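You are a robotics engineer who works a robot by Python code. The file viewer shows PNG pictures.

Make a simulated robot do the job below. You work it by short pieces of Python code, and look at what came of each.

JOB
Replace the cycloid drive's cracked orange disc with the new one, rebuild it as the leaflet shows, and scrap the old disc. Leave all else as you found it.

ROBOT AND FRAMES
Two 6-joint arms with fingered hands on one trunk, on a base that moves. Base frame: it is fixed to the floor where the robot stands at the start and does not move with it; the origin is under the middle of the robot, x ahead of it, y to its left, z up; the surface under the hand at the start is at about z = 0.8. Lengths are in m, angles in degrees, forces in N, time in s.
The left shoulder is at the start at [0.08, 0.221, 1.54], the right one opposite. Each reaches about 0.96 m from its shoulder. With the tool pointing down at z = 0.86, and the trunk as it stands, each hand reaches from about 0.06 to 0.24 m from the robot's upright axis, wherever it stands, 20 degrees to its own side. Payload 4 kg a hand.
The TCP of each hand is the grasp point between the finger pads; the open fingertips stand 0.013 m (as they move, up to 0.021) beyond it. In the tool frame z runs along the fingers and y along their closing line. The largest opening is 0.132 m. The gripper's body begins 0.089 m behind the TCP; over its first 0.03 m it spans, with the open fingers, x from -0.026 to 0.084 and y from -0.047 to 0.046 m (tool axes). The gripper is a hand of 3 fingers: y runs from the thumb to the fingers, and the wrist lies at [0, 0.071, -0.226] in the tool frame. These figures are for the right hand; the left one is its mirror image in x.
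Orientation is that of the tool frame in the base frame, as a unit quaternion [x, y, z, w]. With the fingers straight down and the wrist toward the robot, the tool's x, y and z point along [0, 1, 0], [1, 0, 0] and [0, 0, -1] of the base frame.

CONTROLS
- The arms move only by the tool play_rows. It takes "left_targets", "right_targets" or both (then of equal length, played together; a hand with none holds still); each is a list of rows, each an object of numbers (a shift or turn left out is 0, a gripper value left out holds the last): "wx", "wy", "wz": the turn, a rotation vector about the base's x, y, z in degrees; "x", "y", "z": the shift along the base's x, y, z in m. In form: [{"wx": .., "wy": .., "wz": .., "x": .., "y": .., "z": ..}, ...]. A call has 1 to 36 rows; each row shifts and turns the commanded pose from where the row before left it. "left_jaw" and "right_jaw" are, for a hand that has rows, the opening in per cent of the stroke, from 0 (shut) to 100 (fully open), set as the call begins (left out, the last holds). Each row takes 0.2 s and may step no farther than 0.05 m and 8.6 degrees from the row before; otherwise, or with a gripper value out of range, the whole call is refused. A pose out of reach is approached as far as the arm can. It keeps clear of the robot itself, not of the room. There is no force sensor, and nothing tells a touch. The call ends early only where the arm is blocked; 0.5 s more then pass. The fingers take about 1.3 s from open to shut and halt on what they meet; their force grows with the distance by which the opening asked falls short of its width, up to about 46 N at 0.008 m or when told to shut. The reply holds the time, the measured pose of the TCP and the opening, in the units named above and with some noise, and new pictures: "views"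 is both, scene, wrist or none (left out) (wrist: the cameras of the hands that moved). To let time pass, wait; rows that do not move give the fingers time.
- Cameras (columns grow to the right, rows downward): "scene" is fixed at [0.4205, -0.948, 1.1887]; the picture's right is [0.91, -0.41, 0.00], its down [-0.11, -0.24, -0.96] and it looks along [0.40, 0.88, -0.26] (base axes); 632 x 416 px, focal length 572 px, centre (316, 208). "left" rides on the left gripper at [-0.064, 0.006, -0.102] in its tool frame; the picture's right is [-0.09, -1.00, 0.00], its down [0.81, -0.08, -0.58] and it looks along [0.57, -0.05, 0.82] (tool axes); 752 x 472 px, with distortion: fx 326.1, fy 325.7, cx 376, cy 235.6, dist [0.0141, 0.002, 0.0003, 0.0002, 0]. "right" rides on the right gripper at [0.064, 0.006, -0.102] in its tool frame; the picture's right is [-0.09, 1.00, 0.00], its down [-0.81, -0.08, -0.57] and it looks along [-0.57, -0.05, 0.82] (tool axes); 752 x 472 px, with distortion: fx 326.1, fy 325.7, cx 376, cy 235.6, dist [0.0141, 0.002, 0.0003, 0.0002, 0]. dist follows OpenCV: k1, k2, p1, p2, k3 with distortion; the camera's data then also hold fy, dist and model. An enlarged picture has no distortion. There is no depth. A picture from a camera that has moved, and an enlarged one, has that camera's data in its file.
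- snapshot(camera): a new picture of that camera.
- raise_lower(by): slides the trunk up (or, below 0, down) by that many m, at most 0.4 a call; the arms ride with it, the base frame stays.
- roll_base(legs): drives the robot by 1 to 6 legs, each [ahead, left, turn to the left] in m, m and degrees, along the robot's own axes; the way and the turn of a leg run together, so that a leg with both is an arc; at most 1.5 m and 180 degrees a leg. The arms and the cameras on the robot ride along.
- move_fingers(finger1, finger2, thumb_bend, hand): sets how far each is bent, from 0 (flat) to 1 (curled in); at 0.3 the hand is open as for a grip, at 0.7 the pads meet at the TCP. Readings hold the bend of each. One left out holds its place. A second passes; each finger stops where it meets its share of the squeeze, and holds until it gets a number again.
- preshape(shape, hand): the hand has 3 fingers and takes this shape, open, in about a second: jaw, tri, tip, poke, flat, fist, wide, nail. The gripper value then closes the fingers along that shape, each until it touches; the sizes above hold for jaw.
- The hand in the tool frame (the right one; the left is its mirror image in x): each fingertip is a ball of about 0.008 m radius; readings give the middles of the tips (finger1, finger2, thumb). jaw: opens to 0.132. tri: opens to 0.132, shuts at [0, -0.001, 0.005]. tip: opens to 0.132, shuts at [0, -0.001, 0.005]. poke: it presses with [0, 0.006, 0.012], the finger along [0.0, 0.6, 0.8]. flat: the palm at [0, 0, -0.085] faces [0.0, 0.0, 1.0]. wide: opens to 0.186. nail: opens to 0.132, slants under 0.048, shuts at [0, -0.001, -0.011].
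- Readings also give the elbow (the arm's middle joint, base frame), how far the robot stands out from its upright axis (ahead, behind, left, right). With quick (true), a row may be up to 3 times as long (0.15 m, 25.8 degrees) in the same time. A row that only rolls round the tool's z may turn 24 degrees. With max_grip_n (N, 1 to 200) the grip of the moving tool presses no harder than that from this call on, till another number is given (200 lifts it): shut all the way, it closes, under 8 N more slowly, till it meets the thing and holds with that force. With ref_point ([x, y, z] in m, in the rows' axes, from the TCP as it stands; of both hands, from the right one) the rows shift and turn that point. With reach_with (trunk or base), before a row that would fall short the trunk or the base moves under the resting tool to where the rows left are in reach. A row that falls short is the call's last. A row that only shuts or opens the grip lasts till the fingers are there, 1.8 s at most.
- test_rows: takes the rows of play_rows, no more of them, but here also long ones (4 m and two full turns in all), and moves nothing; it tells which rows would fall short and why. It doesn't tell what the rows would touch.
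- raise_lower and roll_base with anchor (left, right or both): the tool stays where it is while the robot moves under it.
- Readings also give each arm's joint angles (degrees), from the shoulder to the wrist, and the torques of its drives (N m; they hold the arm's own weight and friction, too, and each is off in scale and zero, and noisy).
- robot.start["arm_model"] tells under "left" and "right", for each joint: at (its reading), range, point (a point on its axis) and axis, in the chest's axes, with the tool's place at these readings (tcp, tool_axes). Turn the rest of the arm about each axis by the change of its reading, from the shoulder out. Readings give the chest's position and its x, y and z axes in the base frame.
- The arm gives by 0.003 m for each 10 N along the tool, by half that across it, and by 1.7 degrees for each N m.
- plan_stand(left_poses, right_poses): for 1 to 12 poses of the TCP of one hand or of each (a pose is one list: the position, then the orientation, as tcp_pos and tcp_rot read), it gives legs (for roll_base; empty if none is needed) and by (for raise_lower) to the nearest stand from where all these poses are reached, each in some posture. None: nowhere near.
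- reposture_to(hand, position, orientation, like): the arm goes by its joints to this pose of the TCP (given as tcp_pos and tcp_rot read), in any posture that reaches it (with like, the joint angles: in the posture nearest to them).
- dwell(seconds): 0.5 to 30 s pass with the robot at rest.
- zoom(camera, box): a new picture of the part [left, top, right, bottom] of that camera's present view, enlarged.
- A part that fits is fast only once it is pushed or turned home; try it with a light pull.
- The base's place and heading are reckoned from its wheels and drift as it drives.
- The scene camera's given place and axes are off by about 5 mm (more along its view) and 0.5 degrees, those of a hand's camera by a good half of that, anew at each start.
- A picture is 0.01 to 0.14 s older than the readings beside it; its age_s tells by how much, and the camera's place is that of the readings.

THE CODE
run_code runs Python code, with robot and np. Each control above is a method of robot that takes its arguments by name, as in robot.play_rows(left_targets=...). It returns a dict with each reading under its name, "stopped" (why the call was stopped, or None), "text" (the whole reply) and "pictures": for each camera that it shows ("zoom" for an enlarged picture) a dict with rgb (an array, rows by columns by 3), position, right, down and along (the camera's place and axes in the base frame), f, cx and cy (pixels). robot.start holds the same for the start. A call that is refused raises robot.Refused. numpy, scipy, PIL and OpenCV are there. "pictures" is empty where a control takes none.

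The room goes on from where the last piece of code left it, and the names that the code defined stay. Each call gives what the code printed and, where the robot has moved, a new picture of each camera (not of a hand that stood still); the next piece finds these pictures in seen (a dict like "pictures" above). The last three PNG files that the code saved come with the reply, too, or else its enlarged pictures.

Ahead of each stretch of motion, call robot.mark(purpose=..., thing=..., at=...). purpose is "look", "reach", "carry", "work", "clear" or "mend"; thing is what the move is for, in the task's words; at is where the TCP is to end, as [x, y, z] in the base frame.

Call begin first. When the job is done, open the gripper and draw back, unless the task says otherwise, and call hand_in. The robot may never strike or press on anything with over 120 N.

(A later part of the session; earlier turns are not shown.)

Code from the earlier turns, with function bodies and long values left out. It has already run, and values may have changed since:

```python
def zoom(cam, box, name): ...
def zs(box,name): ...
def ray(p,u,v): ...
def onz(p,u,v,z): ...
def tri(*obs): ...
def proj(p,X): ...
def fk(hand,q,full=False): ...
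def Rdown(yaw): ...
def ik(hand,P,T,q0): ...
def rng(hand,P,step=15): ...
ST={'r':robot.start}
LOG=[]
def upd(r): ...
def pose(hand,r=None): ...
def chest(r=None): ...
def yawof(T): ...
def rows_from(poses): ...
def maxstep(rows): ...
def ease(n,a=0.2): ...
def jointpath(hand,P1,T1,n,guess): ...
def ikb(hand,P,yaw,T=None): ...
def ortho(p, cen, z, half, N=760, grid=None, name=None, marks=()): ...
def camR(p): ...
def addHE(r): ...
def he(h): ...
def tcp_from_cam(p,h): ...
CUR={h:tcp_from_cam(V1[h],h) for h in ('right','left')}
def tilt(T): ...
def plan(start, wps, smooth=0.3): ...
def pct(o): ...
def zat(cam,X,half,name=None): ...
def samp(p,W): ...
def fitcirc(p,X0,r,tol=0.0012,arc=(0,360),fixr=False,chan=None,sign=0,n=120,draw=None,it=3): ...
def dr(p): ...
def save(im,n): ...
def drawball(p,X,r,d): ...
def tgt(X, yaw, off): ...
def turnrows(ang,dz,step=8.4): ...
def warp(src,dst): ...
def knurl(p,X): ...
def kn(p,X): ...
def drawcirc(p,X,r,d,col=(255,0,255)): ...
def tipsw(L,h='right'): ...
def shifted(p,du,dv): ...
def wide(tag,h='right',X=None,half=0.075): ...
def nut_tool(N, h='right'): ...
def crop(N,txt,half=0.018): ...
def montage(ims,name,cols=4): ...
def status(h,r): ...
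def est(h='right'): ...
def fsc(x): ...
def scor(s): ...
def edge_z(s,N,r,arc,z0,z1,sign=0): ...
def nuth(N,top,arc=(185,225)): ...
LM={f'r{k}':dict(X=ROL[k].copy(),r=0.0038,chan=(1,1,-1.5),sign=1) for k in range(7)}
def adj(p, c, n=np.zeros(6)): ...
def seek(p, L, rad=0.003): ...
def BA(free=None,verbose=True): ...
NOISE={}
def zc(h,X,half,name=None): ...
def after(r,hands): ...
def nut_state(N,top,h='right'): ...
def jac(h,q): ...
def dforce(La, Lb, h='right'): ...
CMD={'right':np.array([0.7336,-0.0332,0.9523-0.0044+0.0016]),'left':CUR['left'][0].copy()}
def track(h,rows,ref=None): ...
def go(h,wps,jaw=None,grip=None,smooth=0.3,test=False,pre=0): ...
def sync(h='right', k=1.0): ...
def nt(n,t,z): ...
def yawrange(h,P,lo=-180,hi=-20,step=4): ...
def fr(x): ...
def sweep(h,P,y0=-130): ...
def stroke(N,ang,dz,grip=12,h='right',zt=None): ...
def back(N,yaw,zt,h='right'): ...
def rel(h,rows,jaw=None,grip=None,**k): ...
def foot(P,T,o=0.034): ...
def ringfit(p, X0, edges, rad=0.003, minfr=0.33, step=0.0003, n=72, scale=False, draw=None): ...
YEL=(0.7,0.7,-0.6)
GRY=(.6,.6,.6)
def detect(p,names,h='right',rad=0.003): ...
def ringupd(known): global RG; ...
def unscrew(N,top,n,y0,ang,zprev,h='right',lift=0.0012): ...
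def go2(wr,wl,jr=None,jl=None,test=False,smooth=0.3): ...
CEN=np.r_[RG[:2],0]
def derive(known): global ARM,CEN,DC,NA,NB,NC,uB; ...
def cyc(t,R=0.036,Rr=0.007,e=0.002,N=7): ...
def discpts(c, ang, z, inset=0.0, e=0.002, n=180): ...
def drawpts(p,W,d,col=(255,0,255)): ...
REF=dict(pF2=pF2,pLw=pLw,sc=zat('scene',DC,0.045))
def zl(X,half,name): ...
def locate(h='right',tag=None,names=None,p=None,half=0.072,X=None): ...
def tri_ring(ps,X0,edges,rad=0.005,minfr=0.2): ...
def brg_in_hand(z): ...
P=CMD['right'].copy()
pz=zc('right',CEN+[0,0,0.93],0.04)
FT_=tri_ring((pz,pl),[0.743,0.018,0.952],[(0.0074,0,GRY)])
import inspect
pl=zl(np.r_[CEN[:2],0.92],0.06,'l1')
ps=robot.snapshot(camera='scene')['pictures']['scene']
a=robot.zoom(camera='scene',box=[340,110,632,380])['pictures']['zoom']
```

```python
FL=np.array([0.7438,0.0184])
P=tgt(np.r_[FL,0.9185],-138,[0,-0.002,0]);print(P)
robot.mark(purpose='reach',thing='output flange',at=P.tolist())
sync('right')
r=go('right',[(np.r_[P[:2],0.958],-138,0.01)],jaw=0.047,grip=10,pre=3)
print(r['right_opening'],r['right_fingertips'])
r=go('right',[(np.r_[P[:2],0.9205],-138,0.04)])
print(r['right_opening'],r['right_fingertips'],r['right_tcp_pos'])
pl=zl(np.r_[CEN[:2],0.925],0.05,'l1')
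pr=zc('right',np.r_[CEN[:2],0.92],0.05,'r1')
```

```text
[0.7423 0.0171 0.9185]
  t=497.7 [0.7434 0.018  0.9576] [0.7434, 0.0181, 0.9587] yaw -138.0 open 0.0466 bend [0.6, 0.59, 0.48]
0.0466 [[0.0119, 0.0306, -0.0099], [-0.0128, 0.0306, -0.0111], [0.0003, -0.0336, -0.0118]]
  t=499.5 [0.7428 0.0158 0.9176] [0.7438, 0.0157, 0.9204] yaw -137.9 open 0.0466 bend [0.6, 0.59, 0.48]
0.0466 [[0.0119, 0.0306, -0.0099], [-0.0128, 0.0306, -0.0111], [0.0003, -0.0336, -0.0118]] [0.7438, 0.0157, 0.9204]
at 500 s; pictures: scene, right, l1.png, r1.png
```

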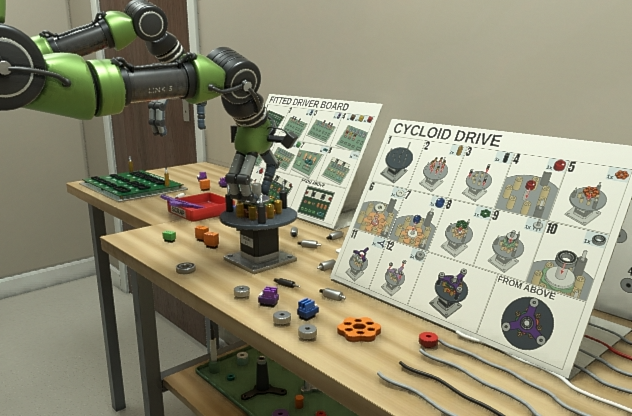

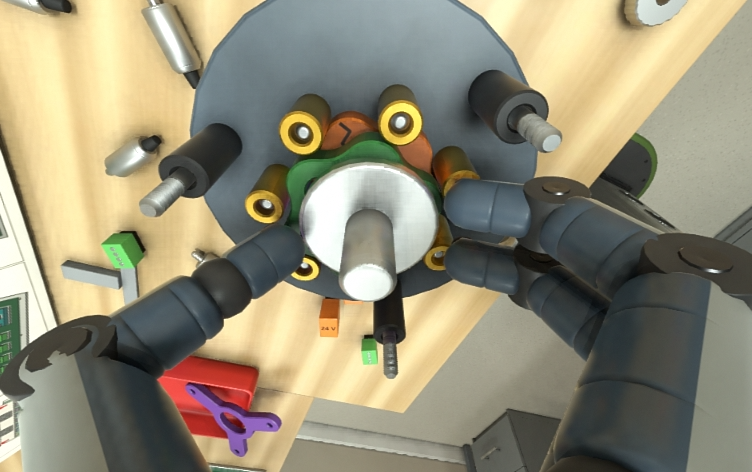

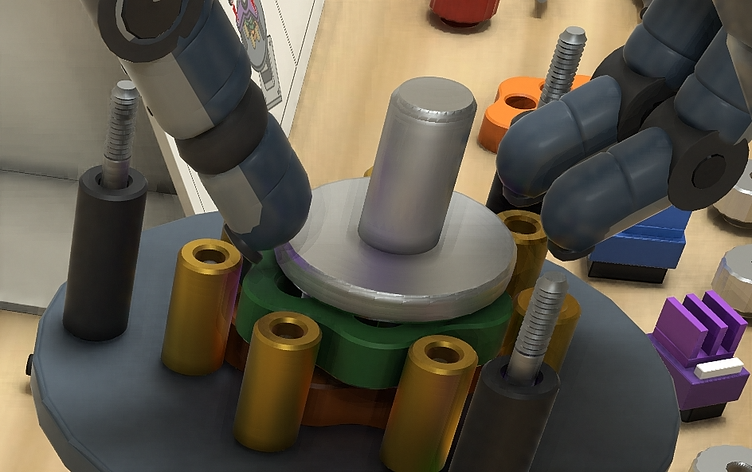

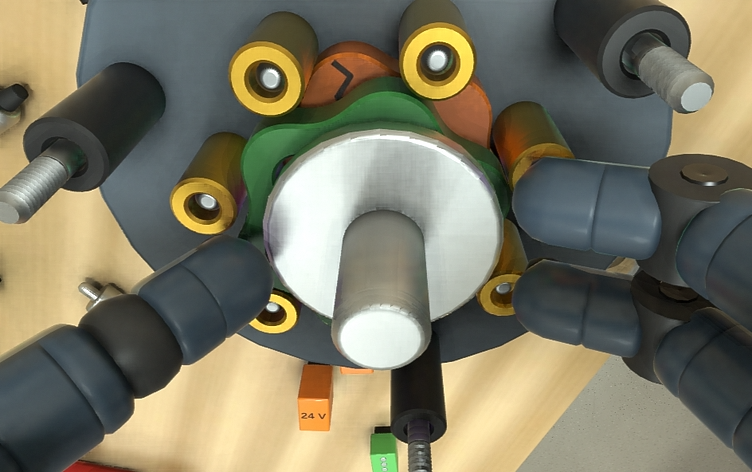

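```python
q=locate('right',half=0.062);print(ST['loc'],CUR['right'][0],yawof(CUR['right'][1]),NOISE['right'])
q2=locate('right',half=0.062);print(ST['loc'],CUR['right'][0],yawof(CUR['right'][1]),NOISE['right'])
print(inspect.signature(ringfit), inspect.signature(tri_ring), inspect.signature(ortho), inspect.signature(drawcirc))
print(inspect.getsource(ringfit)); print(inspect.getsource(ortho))
print(LM['brg'], LM['r0'])
print(GRY,YEL)
zl(np.r_[0.762,0.036,0.925],0.022,'l2');zl(np.r_[0.722,0.0,0.925],0.022,'l3')
```

```text
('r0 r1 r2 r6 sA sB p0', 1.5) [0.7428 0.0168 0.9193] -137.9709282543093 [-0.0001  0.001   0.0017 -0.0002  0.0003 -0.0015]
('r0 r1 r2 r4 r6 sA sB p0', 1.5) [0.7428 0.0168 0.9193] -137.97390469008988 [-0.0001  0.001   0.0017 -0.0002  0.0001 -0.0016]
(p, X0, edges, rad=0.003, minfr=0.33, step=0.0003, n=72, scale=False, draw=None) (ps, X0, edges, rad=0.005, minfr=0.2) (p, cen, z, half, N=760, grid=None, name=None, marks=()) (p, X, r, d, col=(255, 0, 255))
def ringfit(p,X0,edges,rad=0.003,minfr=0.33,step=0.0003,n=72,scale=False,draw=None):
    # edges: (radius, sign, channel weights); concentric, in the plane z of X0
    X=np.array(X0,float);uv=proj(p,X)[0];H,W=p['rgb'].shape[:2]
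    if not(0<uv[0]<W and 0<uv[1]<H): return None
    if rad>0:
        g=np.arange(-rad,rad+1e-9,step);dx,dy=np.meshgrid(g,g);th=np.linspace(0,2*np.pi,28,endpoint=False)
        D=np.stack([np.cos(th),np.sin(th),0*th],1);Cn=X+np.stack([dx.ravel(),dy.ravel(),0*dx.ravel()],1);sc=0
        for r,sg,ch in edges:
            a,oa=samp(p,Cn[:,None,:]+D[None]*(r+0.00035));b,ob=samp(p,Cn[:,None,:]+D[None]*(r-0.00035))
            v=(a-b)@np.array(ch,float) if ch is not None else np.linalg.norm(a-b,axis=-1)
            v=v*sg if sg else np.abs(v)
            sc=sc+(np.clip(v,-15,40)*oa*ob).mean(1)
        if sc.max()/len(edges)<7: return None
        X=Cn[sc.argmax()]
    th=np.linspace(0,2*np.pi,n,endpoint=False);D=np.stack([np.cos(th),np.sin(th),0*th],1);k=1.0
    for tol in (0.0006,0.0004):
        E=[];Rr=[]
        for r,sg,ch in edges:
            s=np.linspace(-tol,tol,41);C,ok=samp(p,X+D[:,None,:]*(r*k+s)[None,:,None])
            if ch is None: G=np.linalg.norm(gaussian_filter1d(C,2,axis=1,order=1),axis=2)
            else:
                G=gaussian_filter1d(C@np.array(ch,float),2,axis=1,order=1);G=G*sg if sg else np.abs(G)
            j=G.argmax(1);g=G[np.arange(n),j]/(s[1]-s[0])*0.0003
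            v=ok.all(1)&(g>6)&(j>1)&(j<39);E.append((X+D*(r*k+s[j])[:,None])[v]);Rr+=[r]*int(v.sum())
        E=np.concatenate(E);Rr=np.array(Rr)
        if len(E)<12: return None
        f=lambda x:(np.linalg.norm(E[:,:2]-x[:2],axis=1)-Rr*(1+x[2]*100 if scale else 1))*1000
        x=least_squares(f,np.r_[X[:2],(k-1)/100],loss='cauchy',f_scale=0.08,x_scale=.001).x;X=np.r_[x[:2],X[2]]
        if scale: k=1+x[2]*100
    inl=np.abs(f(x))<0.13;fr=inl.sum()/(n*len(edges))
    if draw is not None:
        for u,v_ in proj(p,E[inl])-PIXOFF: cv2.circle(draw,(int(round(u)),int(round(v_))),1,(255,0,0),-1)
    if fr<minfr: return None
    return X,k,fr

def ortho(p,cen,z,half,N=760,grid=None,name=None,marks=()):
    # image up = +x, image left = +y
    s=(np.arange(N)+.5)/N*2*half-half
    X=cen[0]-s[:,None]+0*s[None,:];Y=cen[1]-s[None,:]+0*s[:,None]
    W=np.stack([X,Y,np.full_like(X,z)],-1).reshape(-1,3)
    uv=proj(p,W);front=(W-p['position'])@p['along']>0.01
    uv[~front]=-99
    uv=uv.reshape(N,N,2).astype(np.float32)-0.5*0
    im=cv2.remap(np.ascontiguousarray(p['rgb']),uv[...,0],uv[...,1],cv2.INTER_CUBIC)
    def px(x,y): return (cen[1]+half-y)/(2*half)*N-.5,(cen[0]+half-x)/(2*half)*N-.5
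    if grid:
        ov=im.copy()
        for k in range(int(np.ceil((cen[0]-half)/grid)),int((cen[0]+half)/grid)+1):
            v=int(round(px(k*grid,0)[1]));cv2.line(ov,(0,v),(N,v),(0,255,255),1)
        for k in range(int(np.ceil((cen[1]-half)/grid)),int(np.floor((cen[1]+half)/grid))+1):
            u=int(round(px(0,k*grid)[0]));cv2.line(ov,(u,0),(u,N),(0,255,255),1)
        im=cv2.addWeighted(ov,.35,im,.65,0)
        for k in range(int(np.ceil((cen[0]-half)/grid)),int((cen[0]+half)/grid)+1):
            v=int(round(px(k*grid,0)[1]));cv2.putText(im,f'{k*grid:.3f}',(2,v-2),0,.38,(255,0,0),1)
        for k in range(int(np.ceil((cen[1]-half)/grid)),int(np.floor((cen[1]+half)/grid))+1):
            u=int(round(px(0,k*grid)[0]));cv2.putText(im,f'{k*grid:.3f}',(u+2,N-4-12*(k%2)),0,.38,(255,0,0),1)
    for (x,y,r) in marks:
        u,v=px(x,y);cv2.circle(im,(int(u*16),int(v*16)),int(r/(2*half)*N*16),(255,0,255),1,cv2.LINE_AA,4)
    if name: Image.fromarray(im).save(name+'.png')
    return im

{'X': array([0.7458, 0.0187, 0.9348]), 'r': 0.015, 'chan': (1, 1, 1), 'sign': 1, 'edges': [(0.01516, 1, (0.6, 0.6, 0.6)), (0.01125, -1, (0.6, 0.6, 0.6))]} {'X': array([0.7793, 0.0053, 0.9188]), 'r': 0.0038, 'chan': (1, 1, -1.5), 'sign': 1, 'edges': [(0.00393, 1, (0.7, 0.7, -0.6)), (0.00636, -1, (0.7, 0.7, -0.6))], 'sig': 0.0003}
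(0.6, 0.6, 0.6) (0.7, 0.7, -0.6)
at 500 s; pictures: l2.png, l3.png
```

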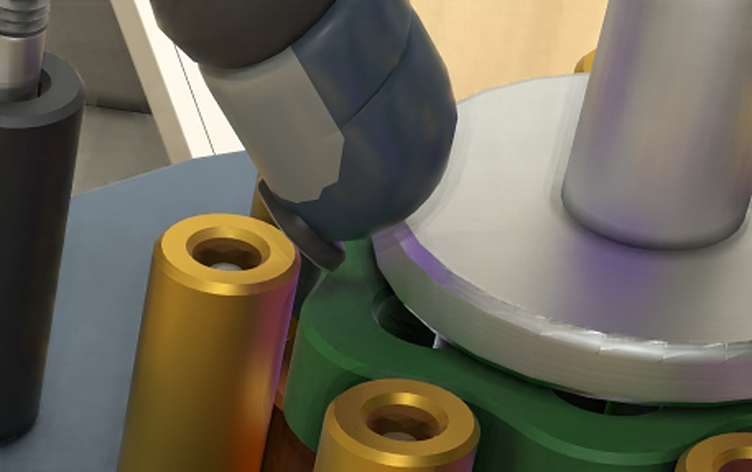

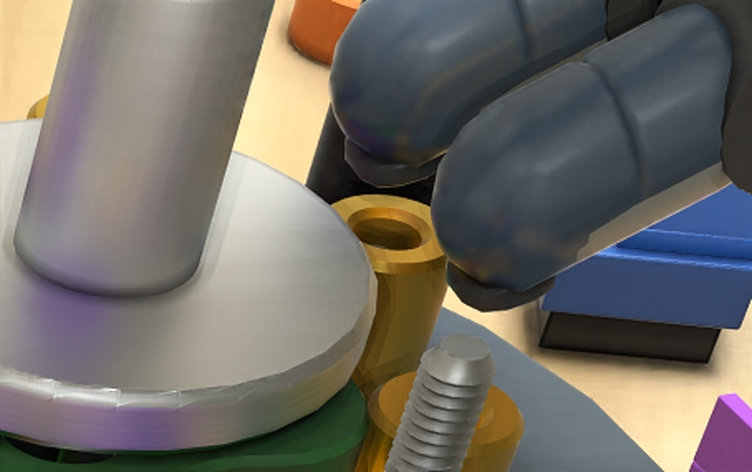

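```python
q=locate('right',half=0.05)
s=ringfit(q,np.r_[FL,0.9247],[(0.0243,0,None)],rad=0.004,minfr=0.2,scale=True);print(s)
s2=ringfit(q,np.r_[FL,0.9525],[(0.0075,0,None)],rad=0.004,minfr=0.2,scale=True);print(s2)
P0,T0=CUR['right']
tips=np.array(ST['r']['right_fingertips'])
W=P0+tips@T0.T;print(W)
print(T0.T@(s[0]-P0))
print(np.linalg.norm(W[:,:2]-s[0][:2],axis=1))
ortho(q,CEN,0.9247,0.05,name='o1',marks=[(s[0][0],s[0][1],0.0247)]+[(w[0],w[1],0.008) for w in W],grid=0.01)
print(CMD['right'],P0)
```

```text
(array([0.7441, 0.0176, 0.9247]), np.float64(1.0084588817661488), np.float64(0.5694444444444444))
(array([0.7434, 0.0184, 0.9525]), np.float64(0.9702763978697712), np.float64(0.6111111111111112))
[[ 0.7281 -0.0126  0.9293]
 [ 0.7116  0.0058  0.9306]
 [ 0.768   0.039   0.9309]]
[ 0.0003 -0.0015 -0.0054]
[0.0342 0.0347 0.0321]
[0.7423 0.0171 0.9205] [0.7428 0.0168 0.9193]
at 500 s; pictures: o1.png
```

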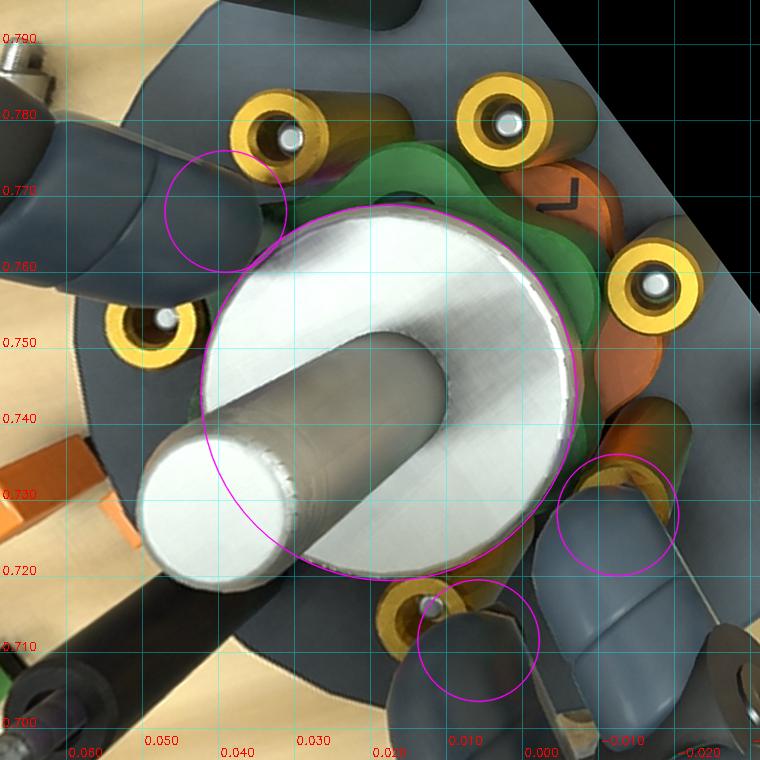

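```python
d=Rdown(-138)@np.array([0,-0.001,0.0025])
r=rel('right',[{'x':d[0]/2,'y':d[1]/2,'z':d[2]/2}]*2)
r=rel('right',[{}]*4,jaw=0.025,grip=10)
print(r['right_opening'],r['right_fingertips'],r['right_tcp_pos'])
q=locate('right',half=0.05);print(ST['loc'],CUR['right'][0])
save(q['rgb'],'r1')
pl=zl(np.r_[CEN[:2],0.925],0.04,'l1')
```

```text
t=500.5 [0.7432 0.017  0.9171] [0.7436, 0.0171, 0.9173] yaw -137.9 open 0.0466 bend [0.6, 0.59, 0.48]
  t=502.1 [0.7434 0.0174 0.9172] [0.7437, 0.0174, 0.9174] yaw -137.9 open 0.0238 bend [0.71, 0.7, 0.48]
0.0238 [[0.0119, 0.0164, -0.0128], [-0.0119, 0.0174, -0.0127], [0.0, -0.016, -0.0157]] [0.7437, 0.0174, 0.9174]
('r0 r1 r6 sA sB p0', 1.4) [0.7444 0.0182 0.9186]
at 504 s; pictures: scene, right, r1.png, l1.png
```

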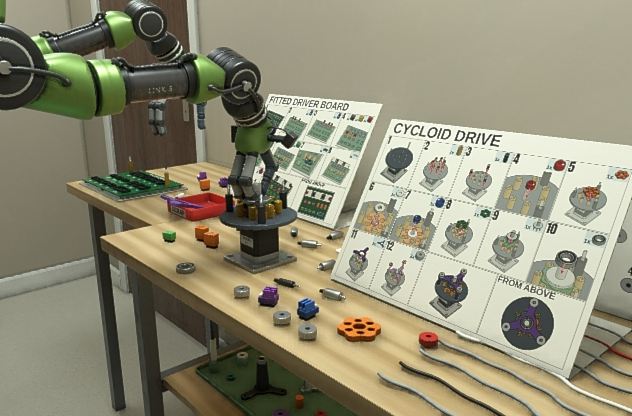

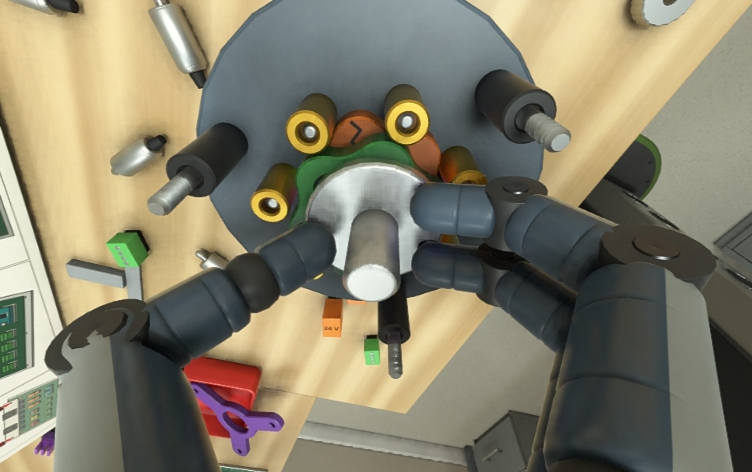

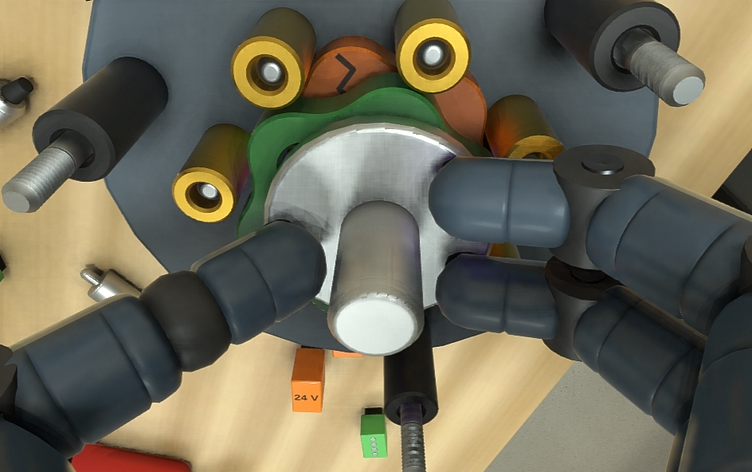

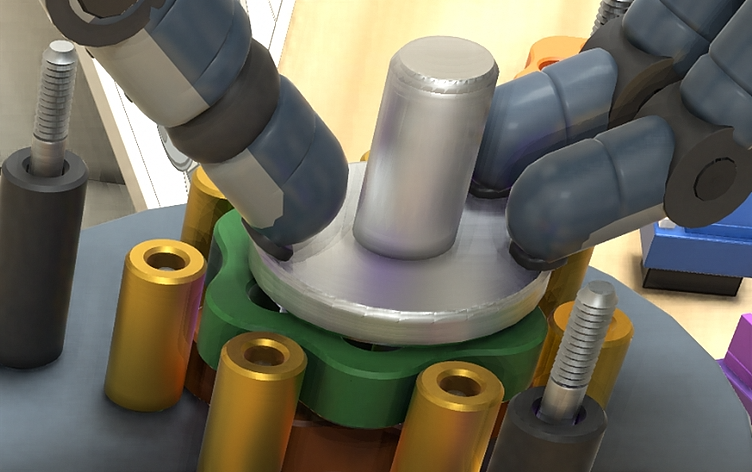

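```python
print(type(LOG),len(LOG))
print(type(LOG[-1]), list(LOG[-1].keys()) if isinstance(LOG[-1],dict) else LOG[-1])
for L in LOG[-45:]:
    if isinstance(L,dict) and 'right_fingertips' in L:
        print(L['clock'],L['right_shape'],L['right_tcp_pos'],L['right_opening'],L['right_bend'],L['right_fingertips'])
```

```text
<class 'list'> 160
<class 'dict'> ['stopped', 'clock', 'left_tcp_pos', 'left_tcp_rot', 'left_opening', 'left_shape', 'left_bend', 'left_fingertips', 'left_joint angles', 'left_joint torques', 'left_elbow', 'right_tcp_pos', 'right_tcp_rot', 'right_opening', 'right_shape', 'right_bend', 'right_fingertips', 'right_joint angles', 'right_joint torques', 'right_elbow', "right joints allow a turn about the tool's z of", 'trunk travel left (down, up)', 'robot x, y, heading', 'stands out', 'chest position', 'chest axes']
415.1 jaw [0.7498, 0.0179, 0.9522] 0.0268 [0.62, 0.62, 0.62] [[0.0119, 0.0214, 0.0045], [-0.0121, 0.0224, 0.0051], [0.0001, -0.0232, 0.0036]]
415.7 jaw [0.7475, 0.0177, 0.9505] 0.0268 [0.62, 0.62, 0.62] [[0.0119, 0.0214, 0.0045], [-0.0121, 0.0224, 0.0051], [0.0001, -0.0232, 0.0036]]
417.7 jaw [0.7488, 0.0179, 0.9546] 0.0 [0.75, 0.76, 0.78] [[0.0129, -0.0038, 0.001], [-0.0118, -0.0036, 0.0001], [0.0005, 0.0019, -0.0019]]
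424.2 jaw [0.7492, 0.0194, 0.9524] 0.0 [0.76, 0.77, 0.76] [[0.0115, -0.0047, 0.001], [-0.0122, -0.0065, -0.0003], [0.0002, 0.0027, -0.0004]]
428.8 jaw [0.7565, 0.0246, 0.973] 0.0 [0.73, 0.72, 0.7] [[0.0124, 0.0013, 0.004], [-0.0119, 0.0009, 0.0048], [-0.0002, -0.0009, 0.0028]]
433.2 jaw [0.7473, 0.0193, 0.9739] 0.0282 [0.61, 0.61, 0.61] [[0.0115, 0.0224, 0.0061], [-0.0128, 0.0235, 0.0057], [-0.0001, -0.0245, 0.004]]
434.6 jaw [0.7444, 0.0186, 0.9513] 0.0234 [0.63, 0.63, 0.63] [[0.0131, 0.0198, 0.0053], [-0.012, 0.02, 0.0051], [-0.0001, -0.0207, 0.0043]]
436.2 jaw [0.7446, 0.0184, 0.9483] 0.0096 [0.68, 0.69, 0.67] [[0.0115, 0.0115, 0.0051], [-0.0121, 0.011, 0.0037], [0.0004, -0.0122, 0.0024]]
437.7 jaw [0.7445, 0.0195, 0.9535] 0.0096 [0.67, 0.67, 0.67] [[0.0121, 0.013, 0.0047], [-0.0123, 0.0133, 0.0047], [-0.0001, -0.014, 0.0043]]
439.4 jaw [0.7446, 0.0175, 0.9512] 0.0109 [0.67, 0.67, 0.67] [[0.0121, 0.013, 0.0047], [-0.0123, 0.0133, 0.0047], [-0.0001, -0.014, 0.0043]]
440.3 jaw [0.744, 0.0184, 0.9511] 0.0078 [0.69, 0.69, 0.68] [[0.0114, 0.0099, 0.0052], [-0.0121, 0.0101, 0.0038], [0.0004, -0.0088, 0.0017]]
442.4 jaw [0.7446, 0.0176, 0.9554] 0.0059 [0.7, 0.7, 0.74] [[0.0124, 0.0093, 0.0041], [-0.0123, 0.0087, 0.004], [0.0, -0.0077, 0.0007]]
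444.2 jaw [0.7445, 0.0175, 0.9553] 0.0436 [0.57, 0.57, 0.57] [[0.0111, 0.0299, 0.0061], [-0.0117, 0.0305, 0.0051], [0.0001, -0.0315, 0.0041]]
445.8 jaw [0.7426, 0.0168, 0.9373] 0.0372 [0.58, 0.58, 0.59] [[0.0116, 0.0279, 0.0063], [-0.0121, 0.0276, 0.0063], [0.0003, -0.0292, 0.0051]]
446.7 jaw [0.7447, 0.0178, 0.9377] 0.0268 [0.62, 0.62, 0.62] [[0.0118, 0.0207, 0.0052], [-0.0114, 0.0206, 0.0054], [0.0, -0.0221, 0.0034]]
448.3 jaw [0.7441, 0.0191, 0.9441] 0.023 [0.64, 0.64, 0.63] [[0.0122, 0.0188, 0.005], [-0.0125, 0.0183, 0.0054], [-0.0002, -0.02, 0.0044]]
449.9 jaw [0.7447, 0.0172, 0.9696] 0.0414 [0.58, 0.58, 0.57] [[0.0118, 0.0285, 0.0051], [-0.0117, 0.0275, 0.0049], [-0.0003, -0.0293, 0.0045]]
450.8 nail [0.7446, 0.0172, 0.9696] 0.1299 [0.31, 0.31, 0.31] [[0.0116, 0.0712, 0.0065], [-0.0123, 0.0732, 0.0057], [-0.0004, -0.0742, 0.004]]
453.1 nail [0.7446, 0.0172, 0.9696] 0.0438 [0.6, 0.6, 0.48] [[0.012, 0.029, -0.0097], [-0.012, 0.0295, -0.0113], [0.0007, -0.0309, -0.0113]]
455.3 nail [0.7442, 0.0189, 0.9224] 0.0402 [0.62, 0.62, 0.48] [[0.0117, 0.0278, -0.0108], [-0.0121, 0.0277, -0.011], [-0.0002, -0.0287, -0.0116]]
457.0 nail [0.7453, 0.0197, 0.9232] 0.0248 [0.68, 0.69, 0.48] [[0.0122, 0.0202, -0.0107], [-0.0118, 0.0195, -0.0121], [-0.0013, -0.0195, -0.0125]]
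458.5 nail [0.7433, 0.0184, 0.927] 0.0239 [0.69, 0.69, 0.48] [[0.0122, 0.0202, -0.0107], [-0.012, 0.0189, -0.0113], [0.0001, -0.0197, -0.0125]]
460.0 nail [0.7432, 0.0196, 0.9373] 0.0217 [0.7, 0.69, 0.48] [[0.0125, 0.0181, -0.0115], [-0.012, 0.0189, -0.0113], [-0.0003, -0.0198, -0.012]]
462.0 nail [0.7445, 0.0179, 0.9236] 0.036 [0.63, 0.64, 0.48] [[0.0124, 0.0254, -0.0108], [-0.0121, 0.0263, -0.0106], [-0.0006, -0.0269, -0.012]]
463.1 nail [0.7461, 0.0183, 0.9228] 0.0244 [0.68, 0.68, 0.48] [[0.0117, 0.0208, -0.0111], [-0.0125, 0.0195, -0.0108], [0.0002, -0.0185, -0.0132]]
464.3 nail [0.7452, 0.0177, 0.93] 0.0229 [0.68, 0.69, 0.48] [[0.0121, 0.0195, -0.0108], [-0.0117, 0.0192, -0.0109], [0.0008, -0.0201, -0.0121]]
465.2 nail [0.7428, 0.0188, 0.9378] 0.0232 [0.68, 0.69, 0.48] [[0.0121, 0.0195, -0.0108], [-0.0117, 0.0192, -0.0109], [0.0008, -0.0201, -0.0121]]
468.8 nail [0.6085, 0.0286, 0.8221] 0.0235 [0.68, 0.68, 0.48] [[0.0122, 0.0206, -0.011], [-0.0121, 0.0202, -0.0096], [-0.0003, -0.0189, -0.0125]]
470.4 nail [0.6066, 0.0284, 0.8006] 0.0239 [0.68, 0.68, 0.48] [[0.0119, 0.0198, -0.0114], [-0.0119, 0.019, -0.0099], [0.0003, -0.0205, -0.0134]]
472.9 nail [0.6081, 0.0275, 0.8347] 0.0354 [0.63, 0.63, 0.48] [[0.0124, 0.0259, -0.0114], [-0.0117, 0.0259, -0.0099], [0.0002, -0.0279, -0.0114]]
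475.6 nail [0.7461, 0.0208, 0.9787] 0.0354 [0.63, 0.63, 0.48] [[0.0124, 0.0259, -0.0114], [-0.0117, 0.0259, -0.0099], [0.0002, -0.0279, -0.0114]]
476.5 jaw [0.7463, 0.0209, 0.9789] 0.1313 [0.3, 0.3, 0.3] [[0.0115, 0.0745, 0.0051], [-0.0119, 0.0744, 0.0048], [-0.0001, -0.074, 0.0059]]
481.1 jaw [0.7452, 0.0188, 0.9414] 0.0203 [0.64, 0.64, 0.64] [[0.0118, 0.018, 0.0048], [-0.0121, 0.0173, 0.005], [-0.0001, -0.0194, 0.0049]]
482.4 jaw [0.7463, 0.0207, 0.9386] 0.0088 [0.7, 0.7, 0.68] [[0.0114, 0.0087, 0.0037], [-0.0126, 0.0098, 0.0034], [0.0001, -0.0086, 0.0021]]
483.8 jaw [0.7464, 0.019, 0.9464] 0.0063 [0.71, 0.71, 0.69] [[0.0113, 0.0067, 0.0017], [-0.0121, 0.007, 0.004], [-0.0001, -0.0065, 0.0024]]
485.1 jaw [0.7463, 0.0194, 0.9447] 0.0039 [0.7, 0.71, 0.69] [[0.0121, 0.0078, 0.0041], [-0.0121, 0.007, 0.004], [0.0007, -0.0094, 0.0032]]
487.1 jaw [0.7475, 0.0188, 0.9393] 0.0197 [0.64, 0.64, 0.64] [[0.012, 0.0182, 0.005], [-0.0118, 0.0185, 0.0052], [-0.0007, -0.019, 0.0042]]
488.7 jaw [0.7477, 0.0191, 0.9388] 0.0068 [0.69, 0.68, 0.68] [[0.0119, 0.0093, 0.005], [-0.0117, 0.0107, 0.0046], [0.0002, -0.0114, 0.0034]]
491.1 jaw [0.7467, 0.019, 0.9466] 0.0023 [0.7, 0.69, 0.69] [[0.0114, 0.0083, 0.0047], [-0.0124, 0.0091, 0.0048], [-0.0004, -0.01, 0.0041]]
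493.5 jaw [0.7452, 0.0193, 0.9641] 0.0241 [0.63, 0.63, 0.62] [[0.0116, 0.0202, 0.0044], [-0.0122, 0.0202, 0.0042], [0.0, -0.021, 0.0044]]
494.4 nail [0.745, 0.0192, 0.9641] 0.1317 [0.31, 0.31, 0.3] [[0.0119, 0.0734, 0.007], [-0.0123, 0.0734, 0.0057], [-0.0005, -0.0742, 0.0051]]
497.7 nail [0.7434, 0.0181, 0.9587] 0.0466 [0.6, 0.59, 0.48] [[0.0119, 0.0306, -0.0099], [-0.0128, 0.0306, -0.0111], [0.0003, -0.0336, -0.0118]]
499.5 nail [0.7438, 0.0157, 0.9204] 0.0466 [0.6, 0.59, 0.48] [[0.0119, 0.0306, -0.0099], [-0.0128, 0.0306, -0.0111], [0.0003, -0.0336, -0.0118]]
500.5 nail [0.7436, 0.0171, 0.9173] 0.0466 [0.6, 0.59, 0.48] [[0.0119, 0.0306, -0.0099], [-0.0128, 0.0306, -0.0111], [0.0003, -0.0336, -0.0118]]
502.1 nail [0.7437, 0.0174, 0.9174] 0.0238 [0.71, 0.7, 0.48] [[0.0119, 0.0164, -0.0128], [-0.0119, 0.0174, -0.0127], [0.0, -0.016, -0.0157]]
at 504 s; pictures: none, as the robot has not moved
```

```python
q=locate('right',half=0.05);print(ST['loc'],CUR['right'][0],CMD['right'])
s=ringfit(q,np.r_[FL,0.9247],[(0.0243,0,None)],rad=0.004,minfr=0.2,scale=True);print(s)
s2=ringfit(q,np.r_[FL,0.9525],[(0.0073,0,None)],rad=0.004,minfr=0.2,scale=True);print(s2)
pl=zat('left',np.r_[CEN[:2],0.925],0.06)
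```

```text
('r0 r1 r6 sA', 1.1) [0.7441 0.0181 0.9192] [0.7431 0.0177 0.918 ]
(array([0.7441, 0.0177, 0.9247]), np.float64(1.0018716706686774), np.float64(0.4444444444444444))
(array([0.7436, 0.0191, 0.9525]), np.float64(0.9792667725854391), np.float64(0.6805555555555556))
at 508 s; pictures: 1108_zoom.png, 1110_zoom.png
```

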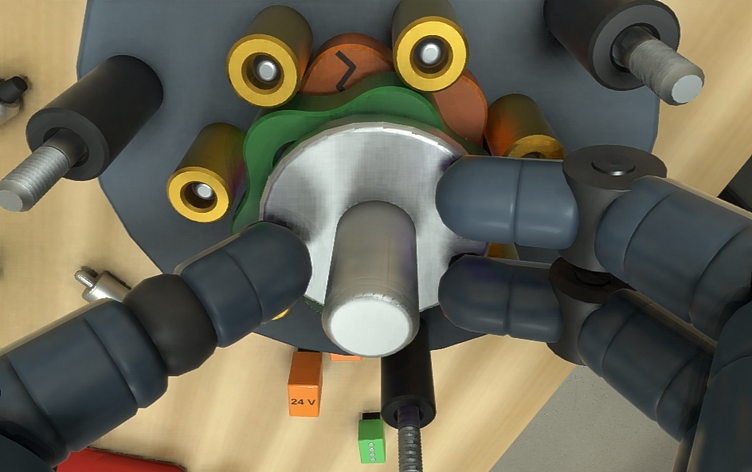

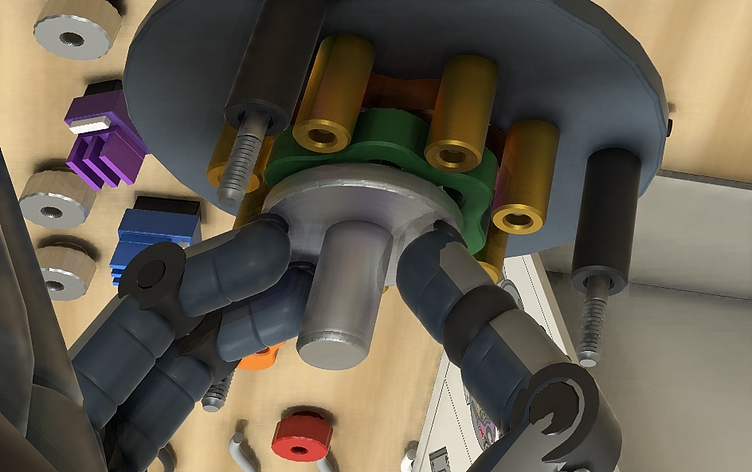

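```python
SH=np.array([0.7438,0.0186])
P=tgt(np.r_[SH,0.946],-138,[0.006,0,0]);print(P)
robot.mark(purpose='reach',thing='output flange (its shaft)',at=P.tolist())
r=go('right',[(np.r_[CMD['right'][:2],0.926],-138,0.04),(P,-138,0.05)],jaw=0.03)
r=after(robot.move_fingers(finger1=0.6,finger2=0.52,thumb_bend=0.6,hand='right'),['right'])
print(r['right_shape'],r['right_fingertips'],r['right_opening'])
q=locate('right',half=0.055);print(ST['loc'],CUR['right'][0],CMD['right'])
s2=ringfit(q,np.r_[FL,0.9525],[(0.0073,0,None)],rad=0.004,minfr=0.2,scale=True);print(s2)
print(CUR['right'][1].T@(s2[0]-CUR['right'][0]))
save(q['rgb'],'r1');pl=zl(np.r_[CEN[:2],0.935],0.05,'l1')
```

```text
[0.7398 0.0231 0.946 ]
  t=509.2 [0.7415 0.0228 0.944 ] [0.7424, 0.0223, 0.9443] yaw -137.9 open 0.0304 bend [0.66, 0.66, 0.48]
  t=510.5 [0.7412 0.0228 0.9445] [0.7422, 0.0223, 0.9447] yaw -137.9 open 0.0172 bend [0.71, 0.64, 0.59]
fingers [[0.0117, 0.0147, -0.0064], [-0.0114, 0.023, -0.0038], [-0.0005, -0.0161, -0.0035]] 0.0172
('r0 r1 r3 r5 r6 sA sB p0 p1 p5 p6', 2.1) [0.7403 0.0231 0.9452] [0.7398 0.0231 0.946 ]
(array([0.744 , 0.02  , 0.9525]), np.float64(0.9709453798836258), np.float64(0.5972222222222222))
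[ 0.0048 -0.0006 -0.0073]
at 511 s; pictures: scene, right, r1.png, l1.png
```

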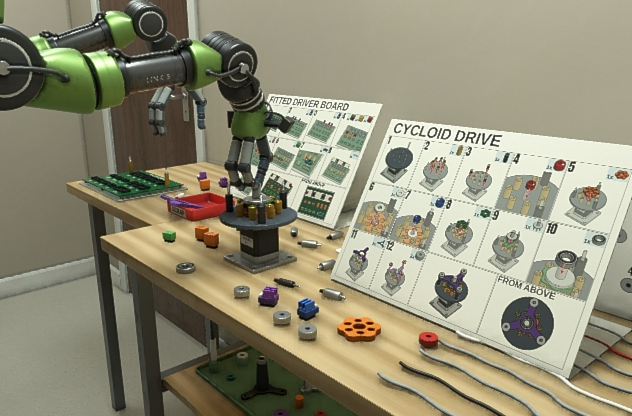

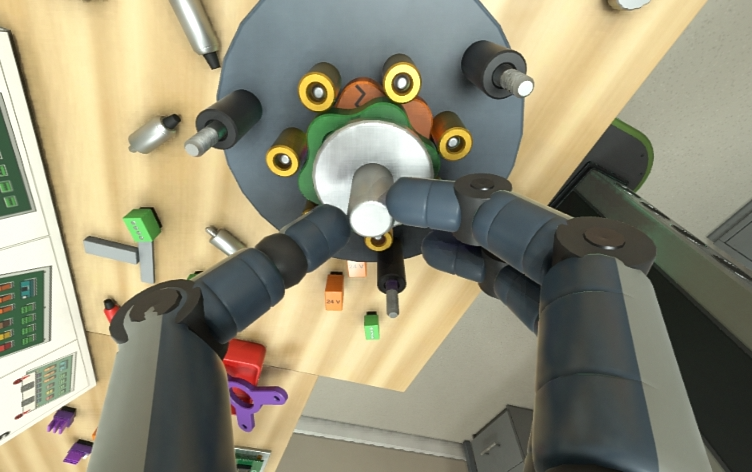

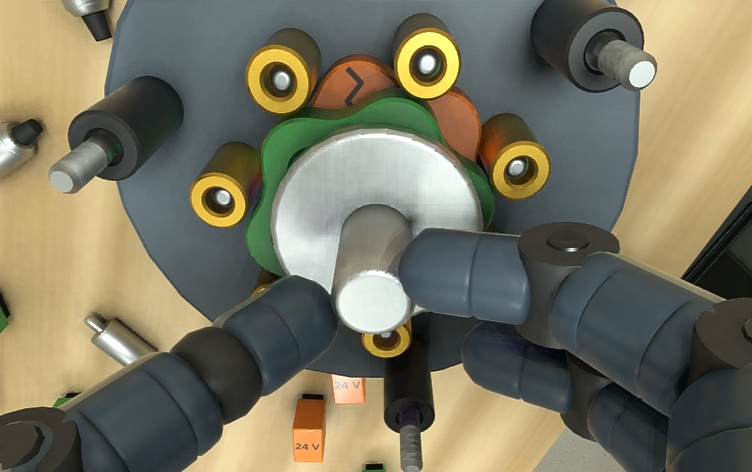

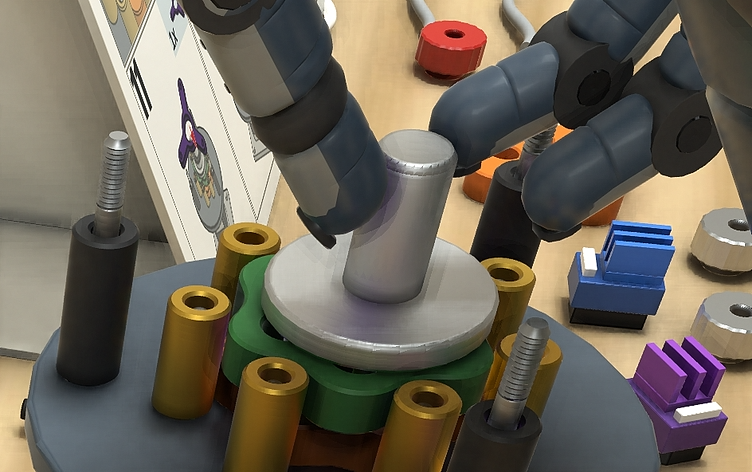

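```python
r=robot.snapshot(camera='right');print(r['clock'],r['right_shape'],r['right_bend'],r['right_fingertips'],r['right_opening'])
print(r['text'])
```

```text
Traceback (most recent call last):
  File "code115", line 1, in <module>
    r=robot.snapshot(camera='right');print(r['clock'],r['right_shape'],r['right_bend'],r['right_fingertips'],r['right_opening'])
                                           ~^^^^^^^^^
KeyError: 'clock'
at 511 s; pictures: none, as the robot has not moved
```

```python
d=Rdown(-138)@np.array([-0.0005,0,0.006])
r=rel('right',[{'x':d[0]/2,'y':d[1]/2,'z':d[2]/2}]*2)
print(r['right_shape'],r['right_fingertips'],r['right_opening'])
r=after(robot.move_fingers(finger1=0.6,finger2=0.52,thumb_bend=0.6,hand='right'),['right'])
print(r['right_shape'],r['right_fingertips'],r['right_opening'])
print(r['text'][:600])
q=locate('right',half=0.055);print(ST['loc'],CUR['right'][0],CMD['right'])
s2=ringfit(q,np.r_[FL,0.9525],[(0.0073,0,None)],rad=0.004,minfr=0.2,scale=True);print(s2)
print(CUR['right'][1].T@(s2[0]-CUR['right'][0]))
save(q['rgb'],'r1');pl=zl(np.r_[CEN[:2],0.935],0.05,'l1')
```

```text
t=511.8 [0.7407 0.0226 0.9392] [0.742, 0.0224, 0.9401] yaw -137.9 open 0.0308 bend [0.65, 0.56, 0.6]
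fingers [[0.0109, 0.0183, 0.0013], [-0.0121, 0.0337, 0.0031], [0.0001, -0.0256, 0.0044]] 0.0308
  t=512.8 [0.7406 0.0226 0.9393] [0.742, 0.0224, 0.9401] yaw -137.9 open 0.0364 bend [0.6, 0.52, 0.6]
fingers [[0.0116, 0.0236, 0.005], [-0.0119, 0.0369, 0.005], [0.0001, -0.0256, 0.0044]] 0.0364
clock: 512.8
left_tcp_pos: [0.6821, 0.3447, 1.0192]
left_tcp_rot: [0.852, -0.524, 0.0, 0.0]
left_opening: 0.0996
left_shape: jaw
left_bend: [0.4, 0.4, 0.4]
left_fingertips: [[-0.0119, 0.057, 0.005], [0.012, 0.058, 0.0057], [0.0002, -0.0593, 0.0042]]
left_joint angles: [-8.3, 5.2, 0.0, 103.9, -15.6, -72.0, -156.6]
left_joint torques: [1.53, 10.41, 0.78, 7.74, -0.33, 0.81, -0.44]
left_elbow: [0.2814, 0.2953, 1.1703]
right_tcp_pos: [0.742, 0.0224, 0.9401]
right_tcp_rot: [0.914, -0.406, -0.002, 0.0]
right_opening: 0.0364
right_shape: fingers
right_bend: [0.6, 0.52, 0.6]
right_fingertips: [[0.0116,
('r0 r1 r3 r4 r5 r6 sA sB p0 p1 p5 p6', 2.1) [0.7402 0.0233 0.9394] [0.7395 0.0234 0.94  ]
(array([0.7441, 0.0188, 0.9525]), np.float64(0.9767346913489722), np.float64(0.6944444444444444))
[ 0.0059  0.0001 -0.0131]
at 513 s; pictures: scene, right, r1.png, l1.png
```

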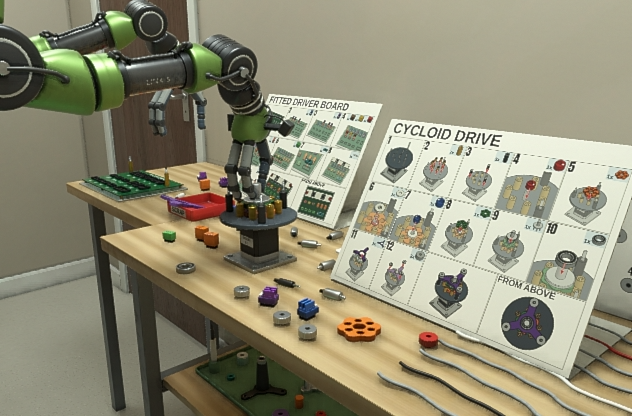

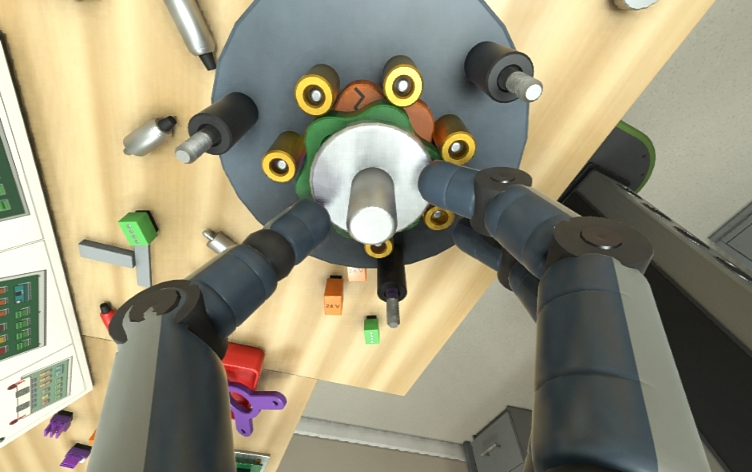

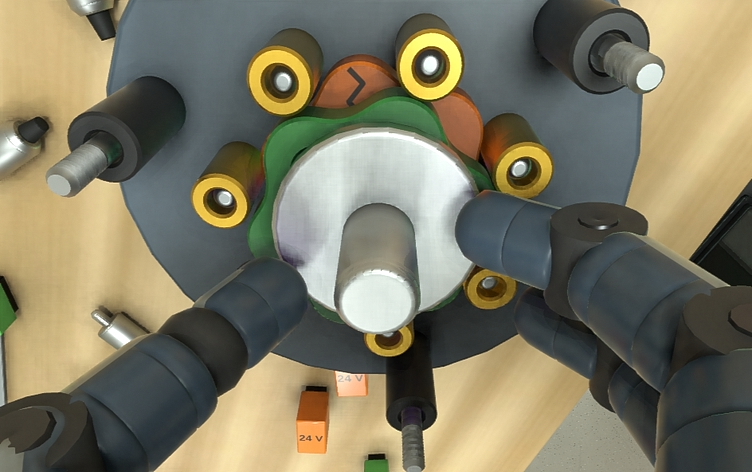

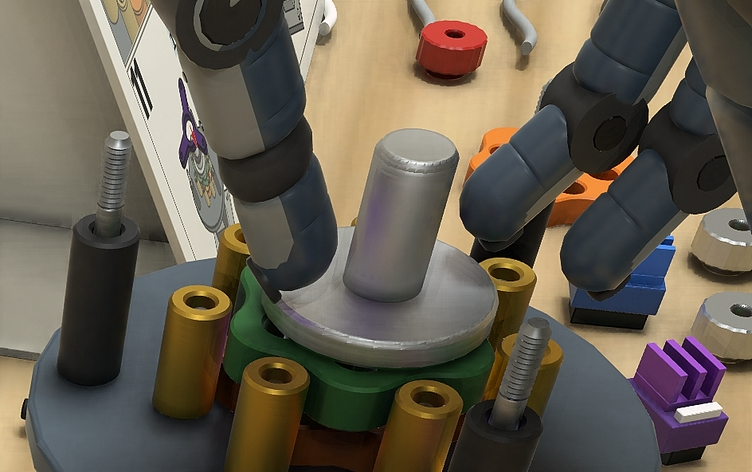

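```python
r=after(robot.move_fingers(finger1=0.78,thumb_bend=0.78,hand='right'),['right'])
print(r['right_shape'],r['right_fingertips'],r['right_opening'])
r=rel('right',[{}]*2)
print(r['right_shape'],r['right_fingertips'],r['right_opening'])
q=locate('right',half=0.055);print(ST['loc'],CUR['right'][0],CMD['right'])
s2=ringfit(q,np.r_[FL,0.9525],[(0.0073,0,None)],rad=0.004,minfr=0.2,scale=True);print(s2)
if s2: print(CUR['right'][1].T@(s2[0]-CUR['right'][0]))
save(q['rgb'],'r1');pl=zl(np.r_[CEN[:2],0.935],0.05,'l1')
```

```text
t=514.1 [0.7395 0.0252 0.9407] [0.7394, 0.0252, 0.9415] yaw -138.0 open 0.0048 bend [0.71, 0.52, 0.75]
fingers [[0.012, 0.0102, 0.0004], [-0.0119, 0.0369, 0.005], [-0.0002, -0.0058, 0.0021]] 0.0048
  t=514.8 [0.7394 0.0252 0.9407] [0.7395, 0.0254, 0.9416] yaw -138.0 open 0.0047 bend [0.71, 0.52, 0.74]
fingers [[0.012, 0.0102, 0.0004], [-0.0119, 0.0369, 0.005], [-0.0002, -0.0058, 0.0021]] 0.0047
('r0 r1 r3 r5 r6 sA sB p0 p1 p5 p6', 2.5) [0.7398 0.0255 0.9406] [0.7395 0.0234 0.94  ]
(array([0.7394, 0.0215, 0.9525]), np.float64(0.9847523384220879), np.float64(0.3194444444444444))
[ 0.0027  0.003  -0.0119]
at 515 s; pictures: scene, right, r1.png, l1.png
```

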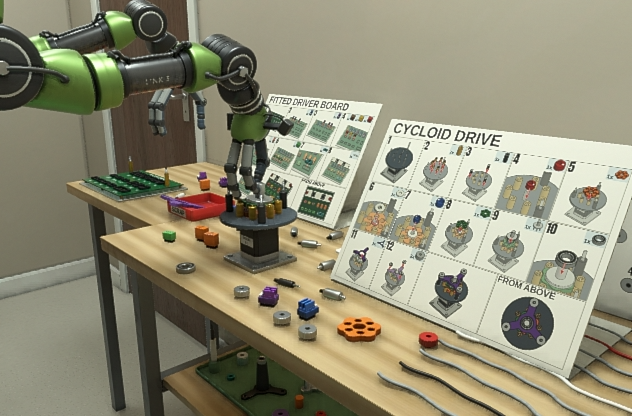

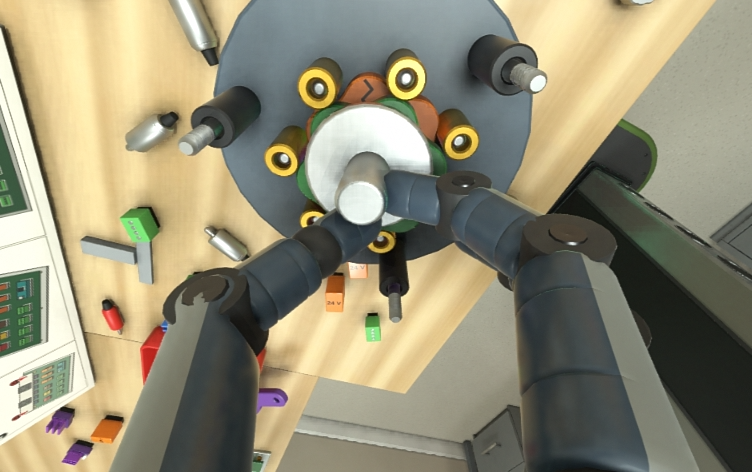

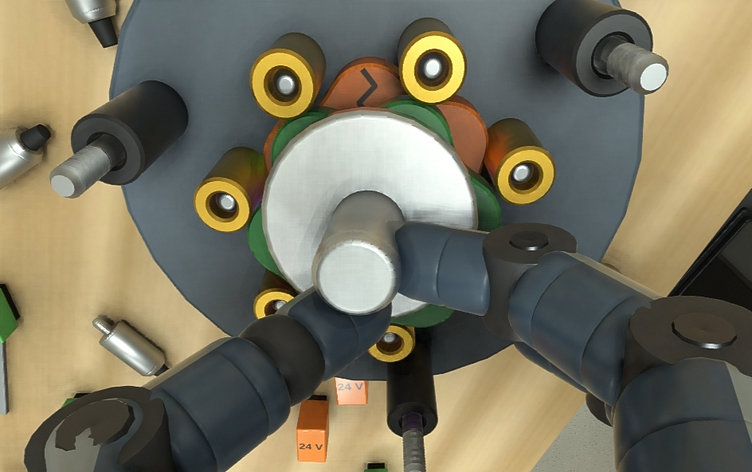

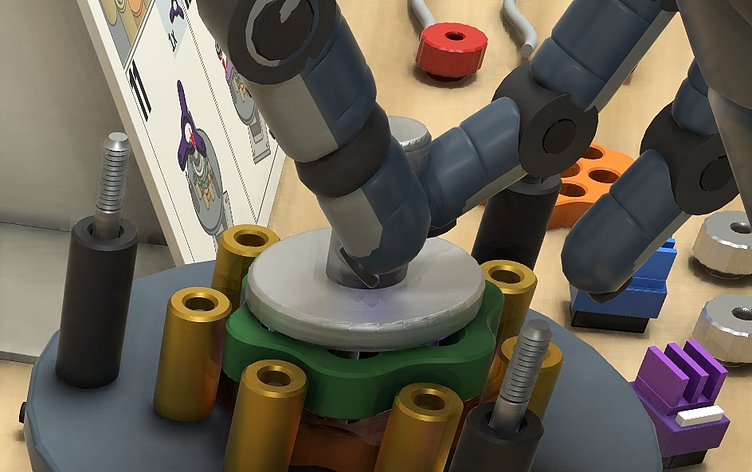

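```python
q=locate('right',half=0.045)
P0,T0=CUR['right']
s2=ringfit(q,np.r_[0.749,0.018,0.9525],[(0.0072,0,None)],rad=0.009,minfr=0.2,scale=True);print(s2,T0.T@(s2[0]-P0))
s=ringfit(q,np.r_[CEN[:2],0.9247],[(0.0243,0,None)],rad=0.006,minfr=0.2,scale=True);print(s,T0.T@(s[0]-P0) if s else None)
tips=np.array(ST['r']['right_fingertips']);W=P0+tips@T0.T;print(W)
im=q['rgb'].copy()
for w in W: drawball(q,w,0.008,im)
drawcirc(q,s2[0],0.0072,im)
if s: drawcirc(q,s[0],0.0243,im)
save(im,'r1')
print(dforce(LOG[-3],LOG[-1],'right'))
```

```text
(array([0.7507, 0.017 , 0.9525]), np.float64(0.9899082885450705), np.float64(0.5416666666666666)) [ 0.0135 -0.0024 -0.0118]
(array([0.7488, 0.017 , 0.9247]), np.float64(1.0125153147059935), np.float64(0.5)) [ 0.0123 -0.001   0.016 ]
[[0.7403 0.0098 0.9403]
 [0.7045 0.0097 0.9358]
 [0.7441 0.0295 0.9387]]
[-0.0946  6.3892  1.4841]
at 515 s; pictures: r1.png
```

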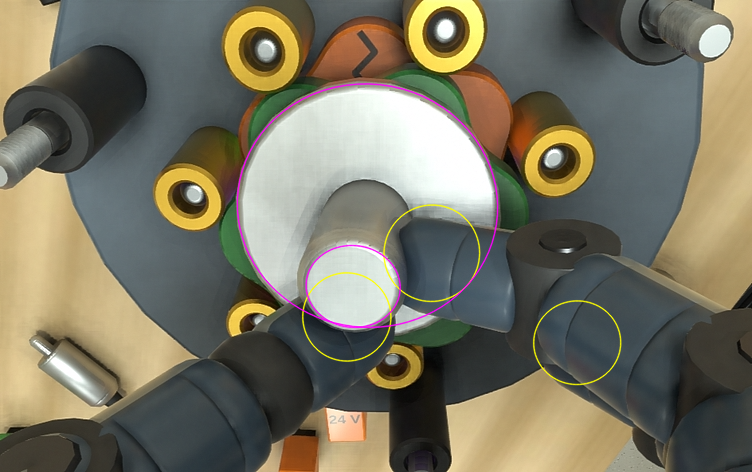

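```python
robot.mark(purpose='mend',thing='output flange (let go of the slipped pinch)',at=CMD['right'].tolist())
r=after(robot.move_fingers(finger1=0.52,thumb_bend=0.52,hand='right'),['right'])
print(r['right_shape'],r['right_fingertips'],r['right_opening'])
q=locate('right',half=0.05);print(ST['loc'],CUR['right'][0],CMD['right'])
s2=ringfit(q,np.r_[CEN[:2],0.9525],[(0.0072,0,None)],rad=0.007,minfr=0.2,scale=True);print(s2)
s=ringfit(q,np.r_[CEN[:2],0.9247],[(0.0243,0,None)],rad=0.006,minfr=0.2,scale=True);print(s)
save(q['rgb'],'r1');pl=zl(np.r_[CEN[:2],0.92],0.04,'l1')
```

```text
t=516.2 [0.7409 0.0232 0.9385] [0.7407, 0.0223, 0.9401] yaw -137.9 open 0.0499 bend [0.58, 0.52, 0.55]
fingers [[0.0117, 0.0289, 0.0024], [-0.0119, 0.0369, 0.005], [0.0, -0.034, 0.0042]] 0.0499
('r0 r1 r2 r3 r4 r5 r6 sA sB p0 p1 p5 p6', 2.1) [0.7405 0.0235 0.9393] [0.7395 0.0234 0.94  ]
(array([0.7468, 0.0179, 0.9525]), np.float64(0.9876343860987482), np.float64(0.5416666666666666))
(array([0.7478, 0.0181, 0.9247]), np.float64(0.9934685962625316), np.float64(0.5277777777777778))
at 516 s; pictures: scene, right, r1.png, l1.png
```

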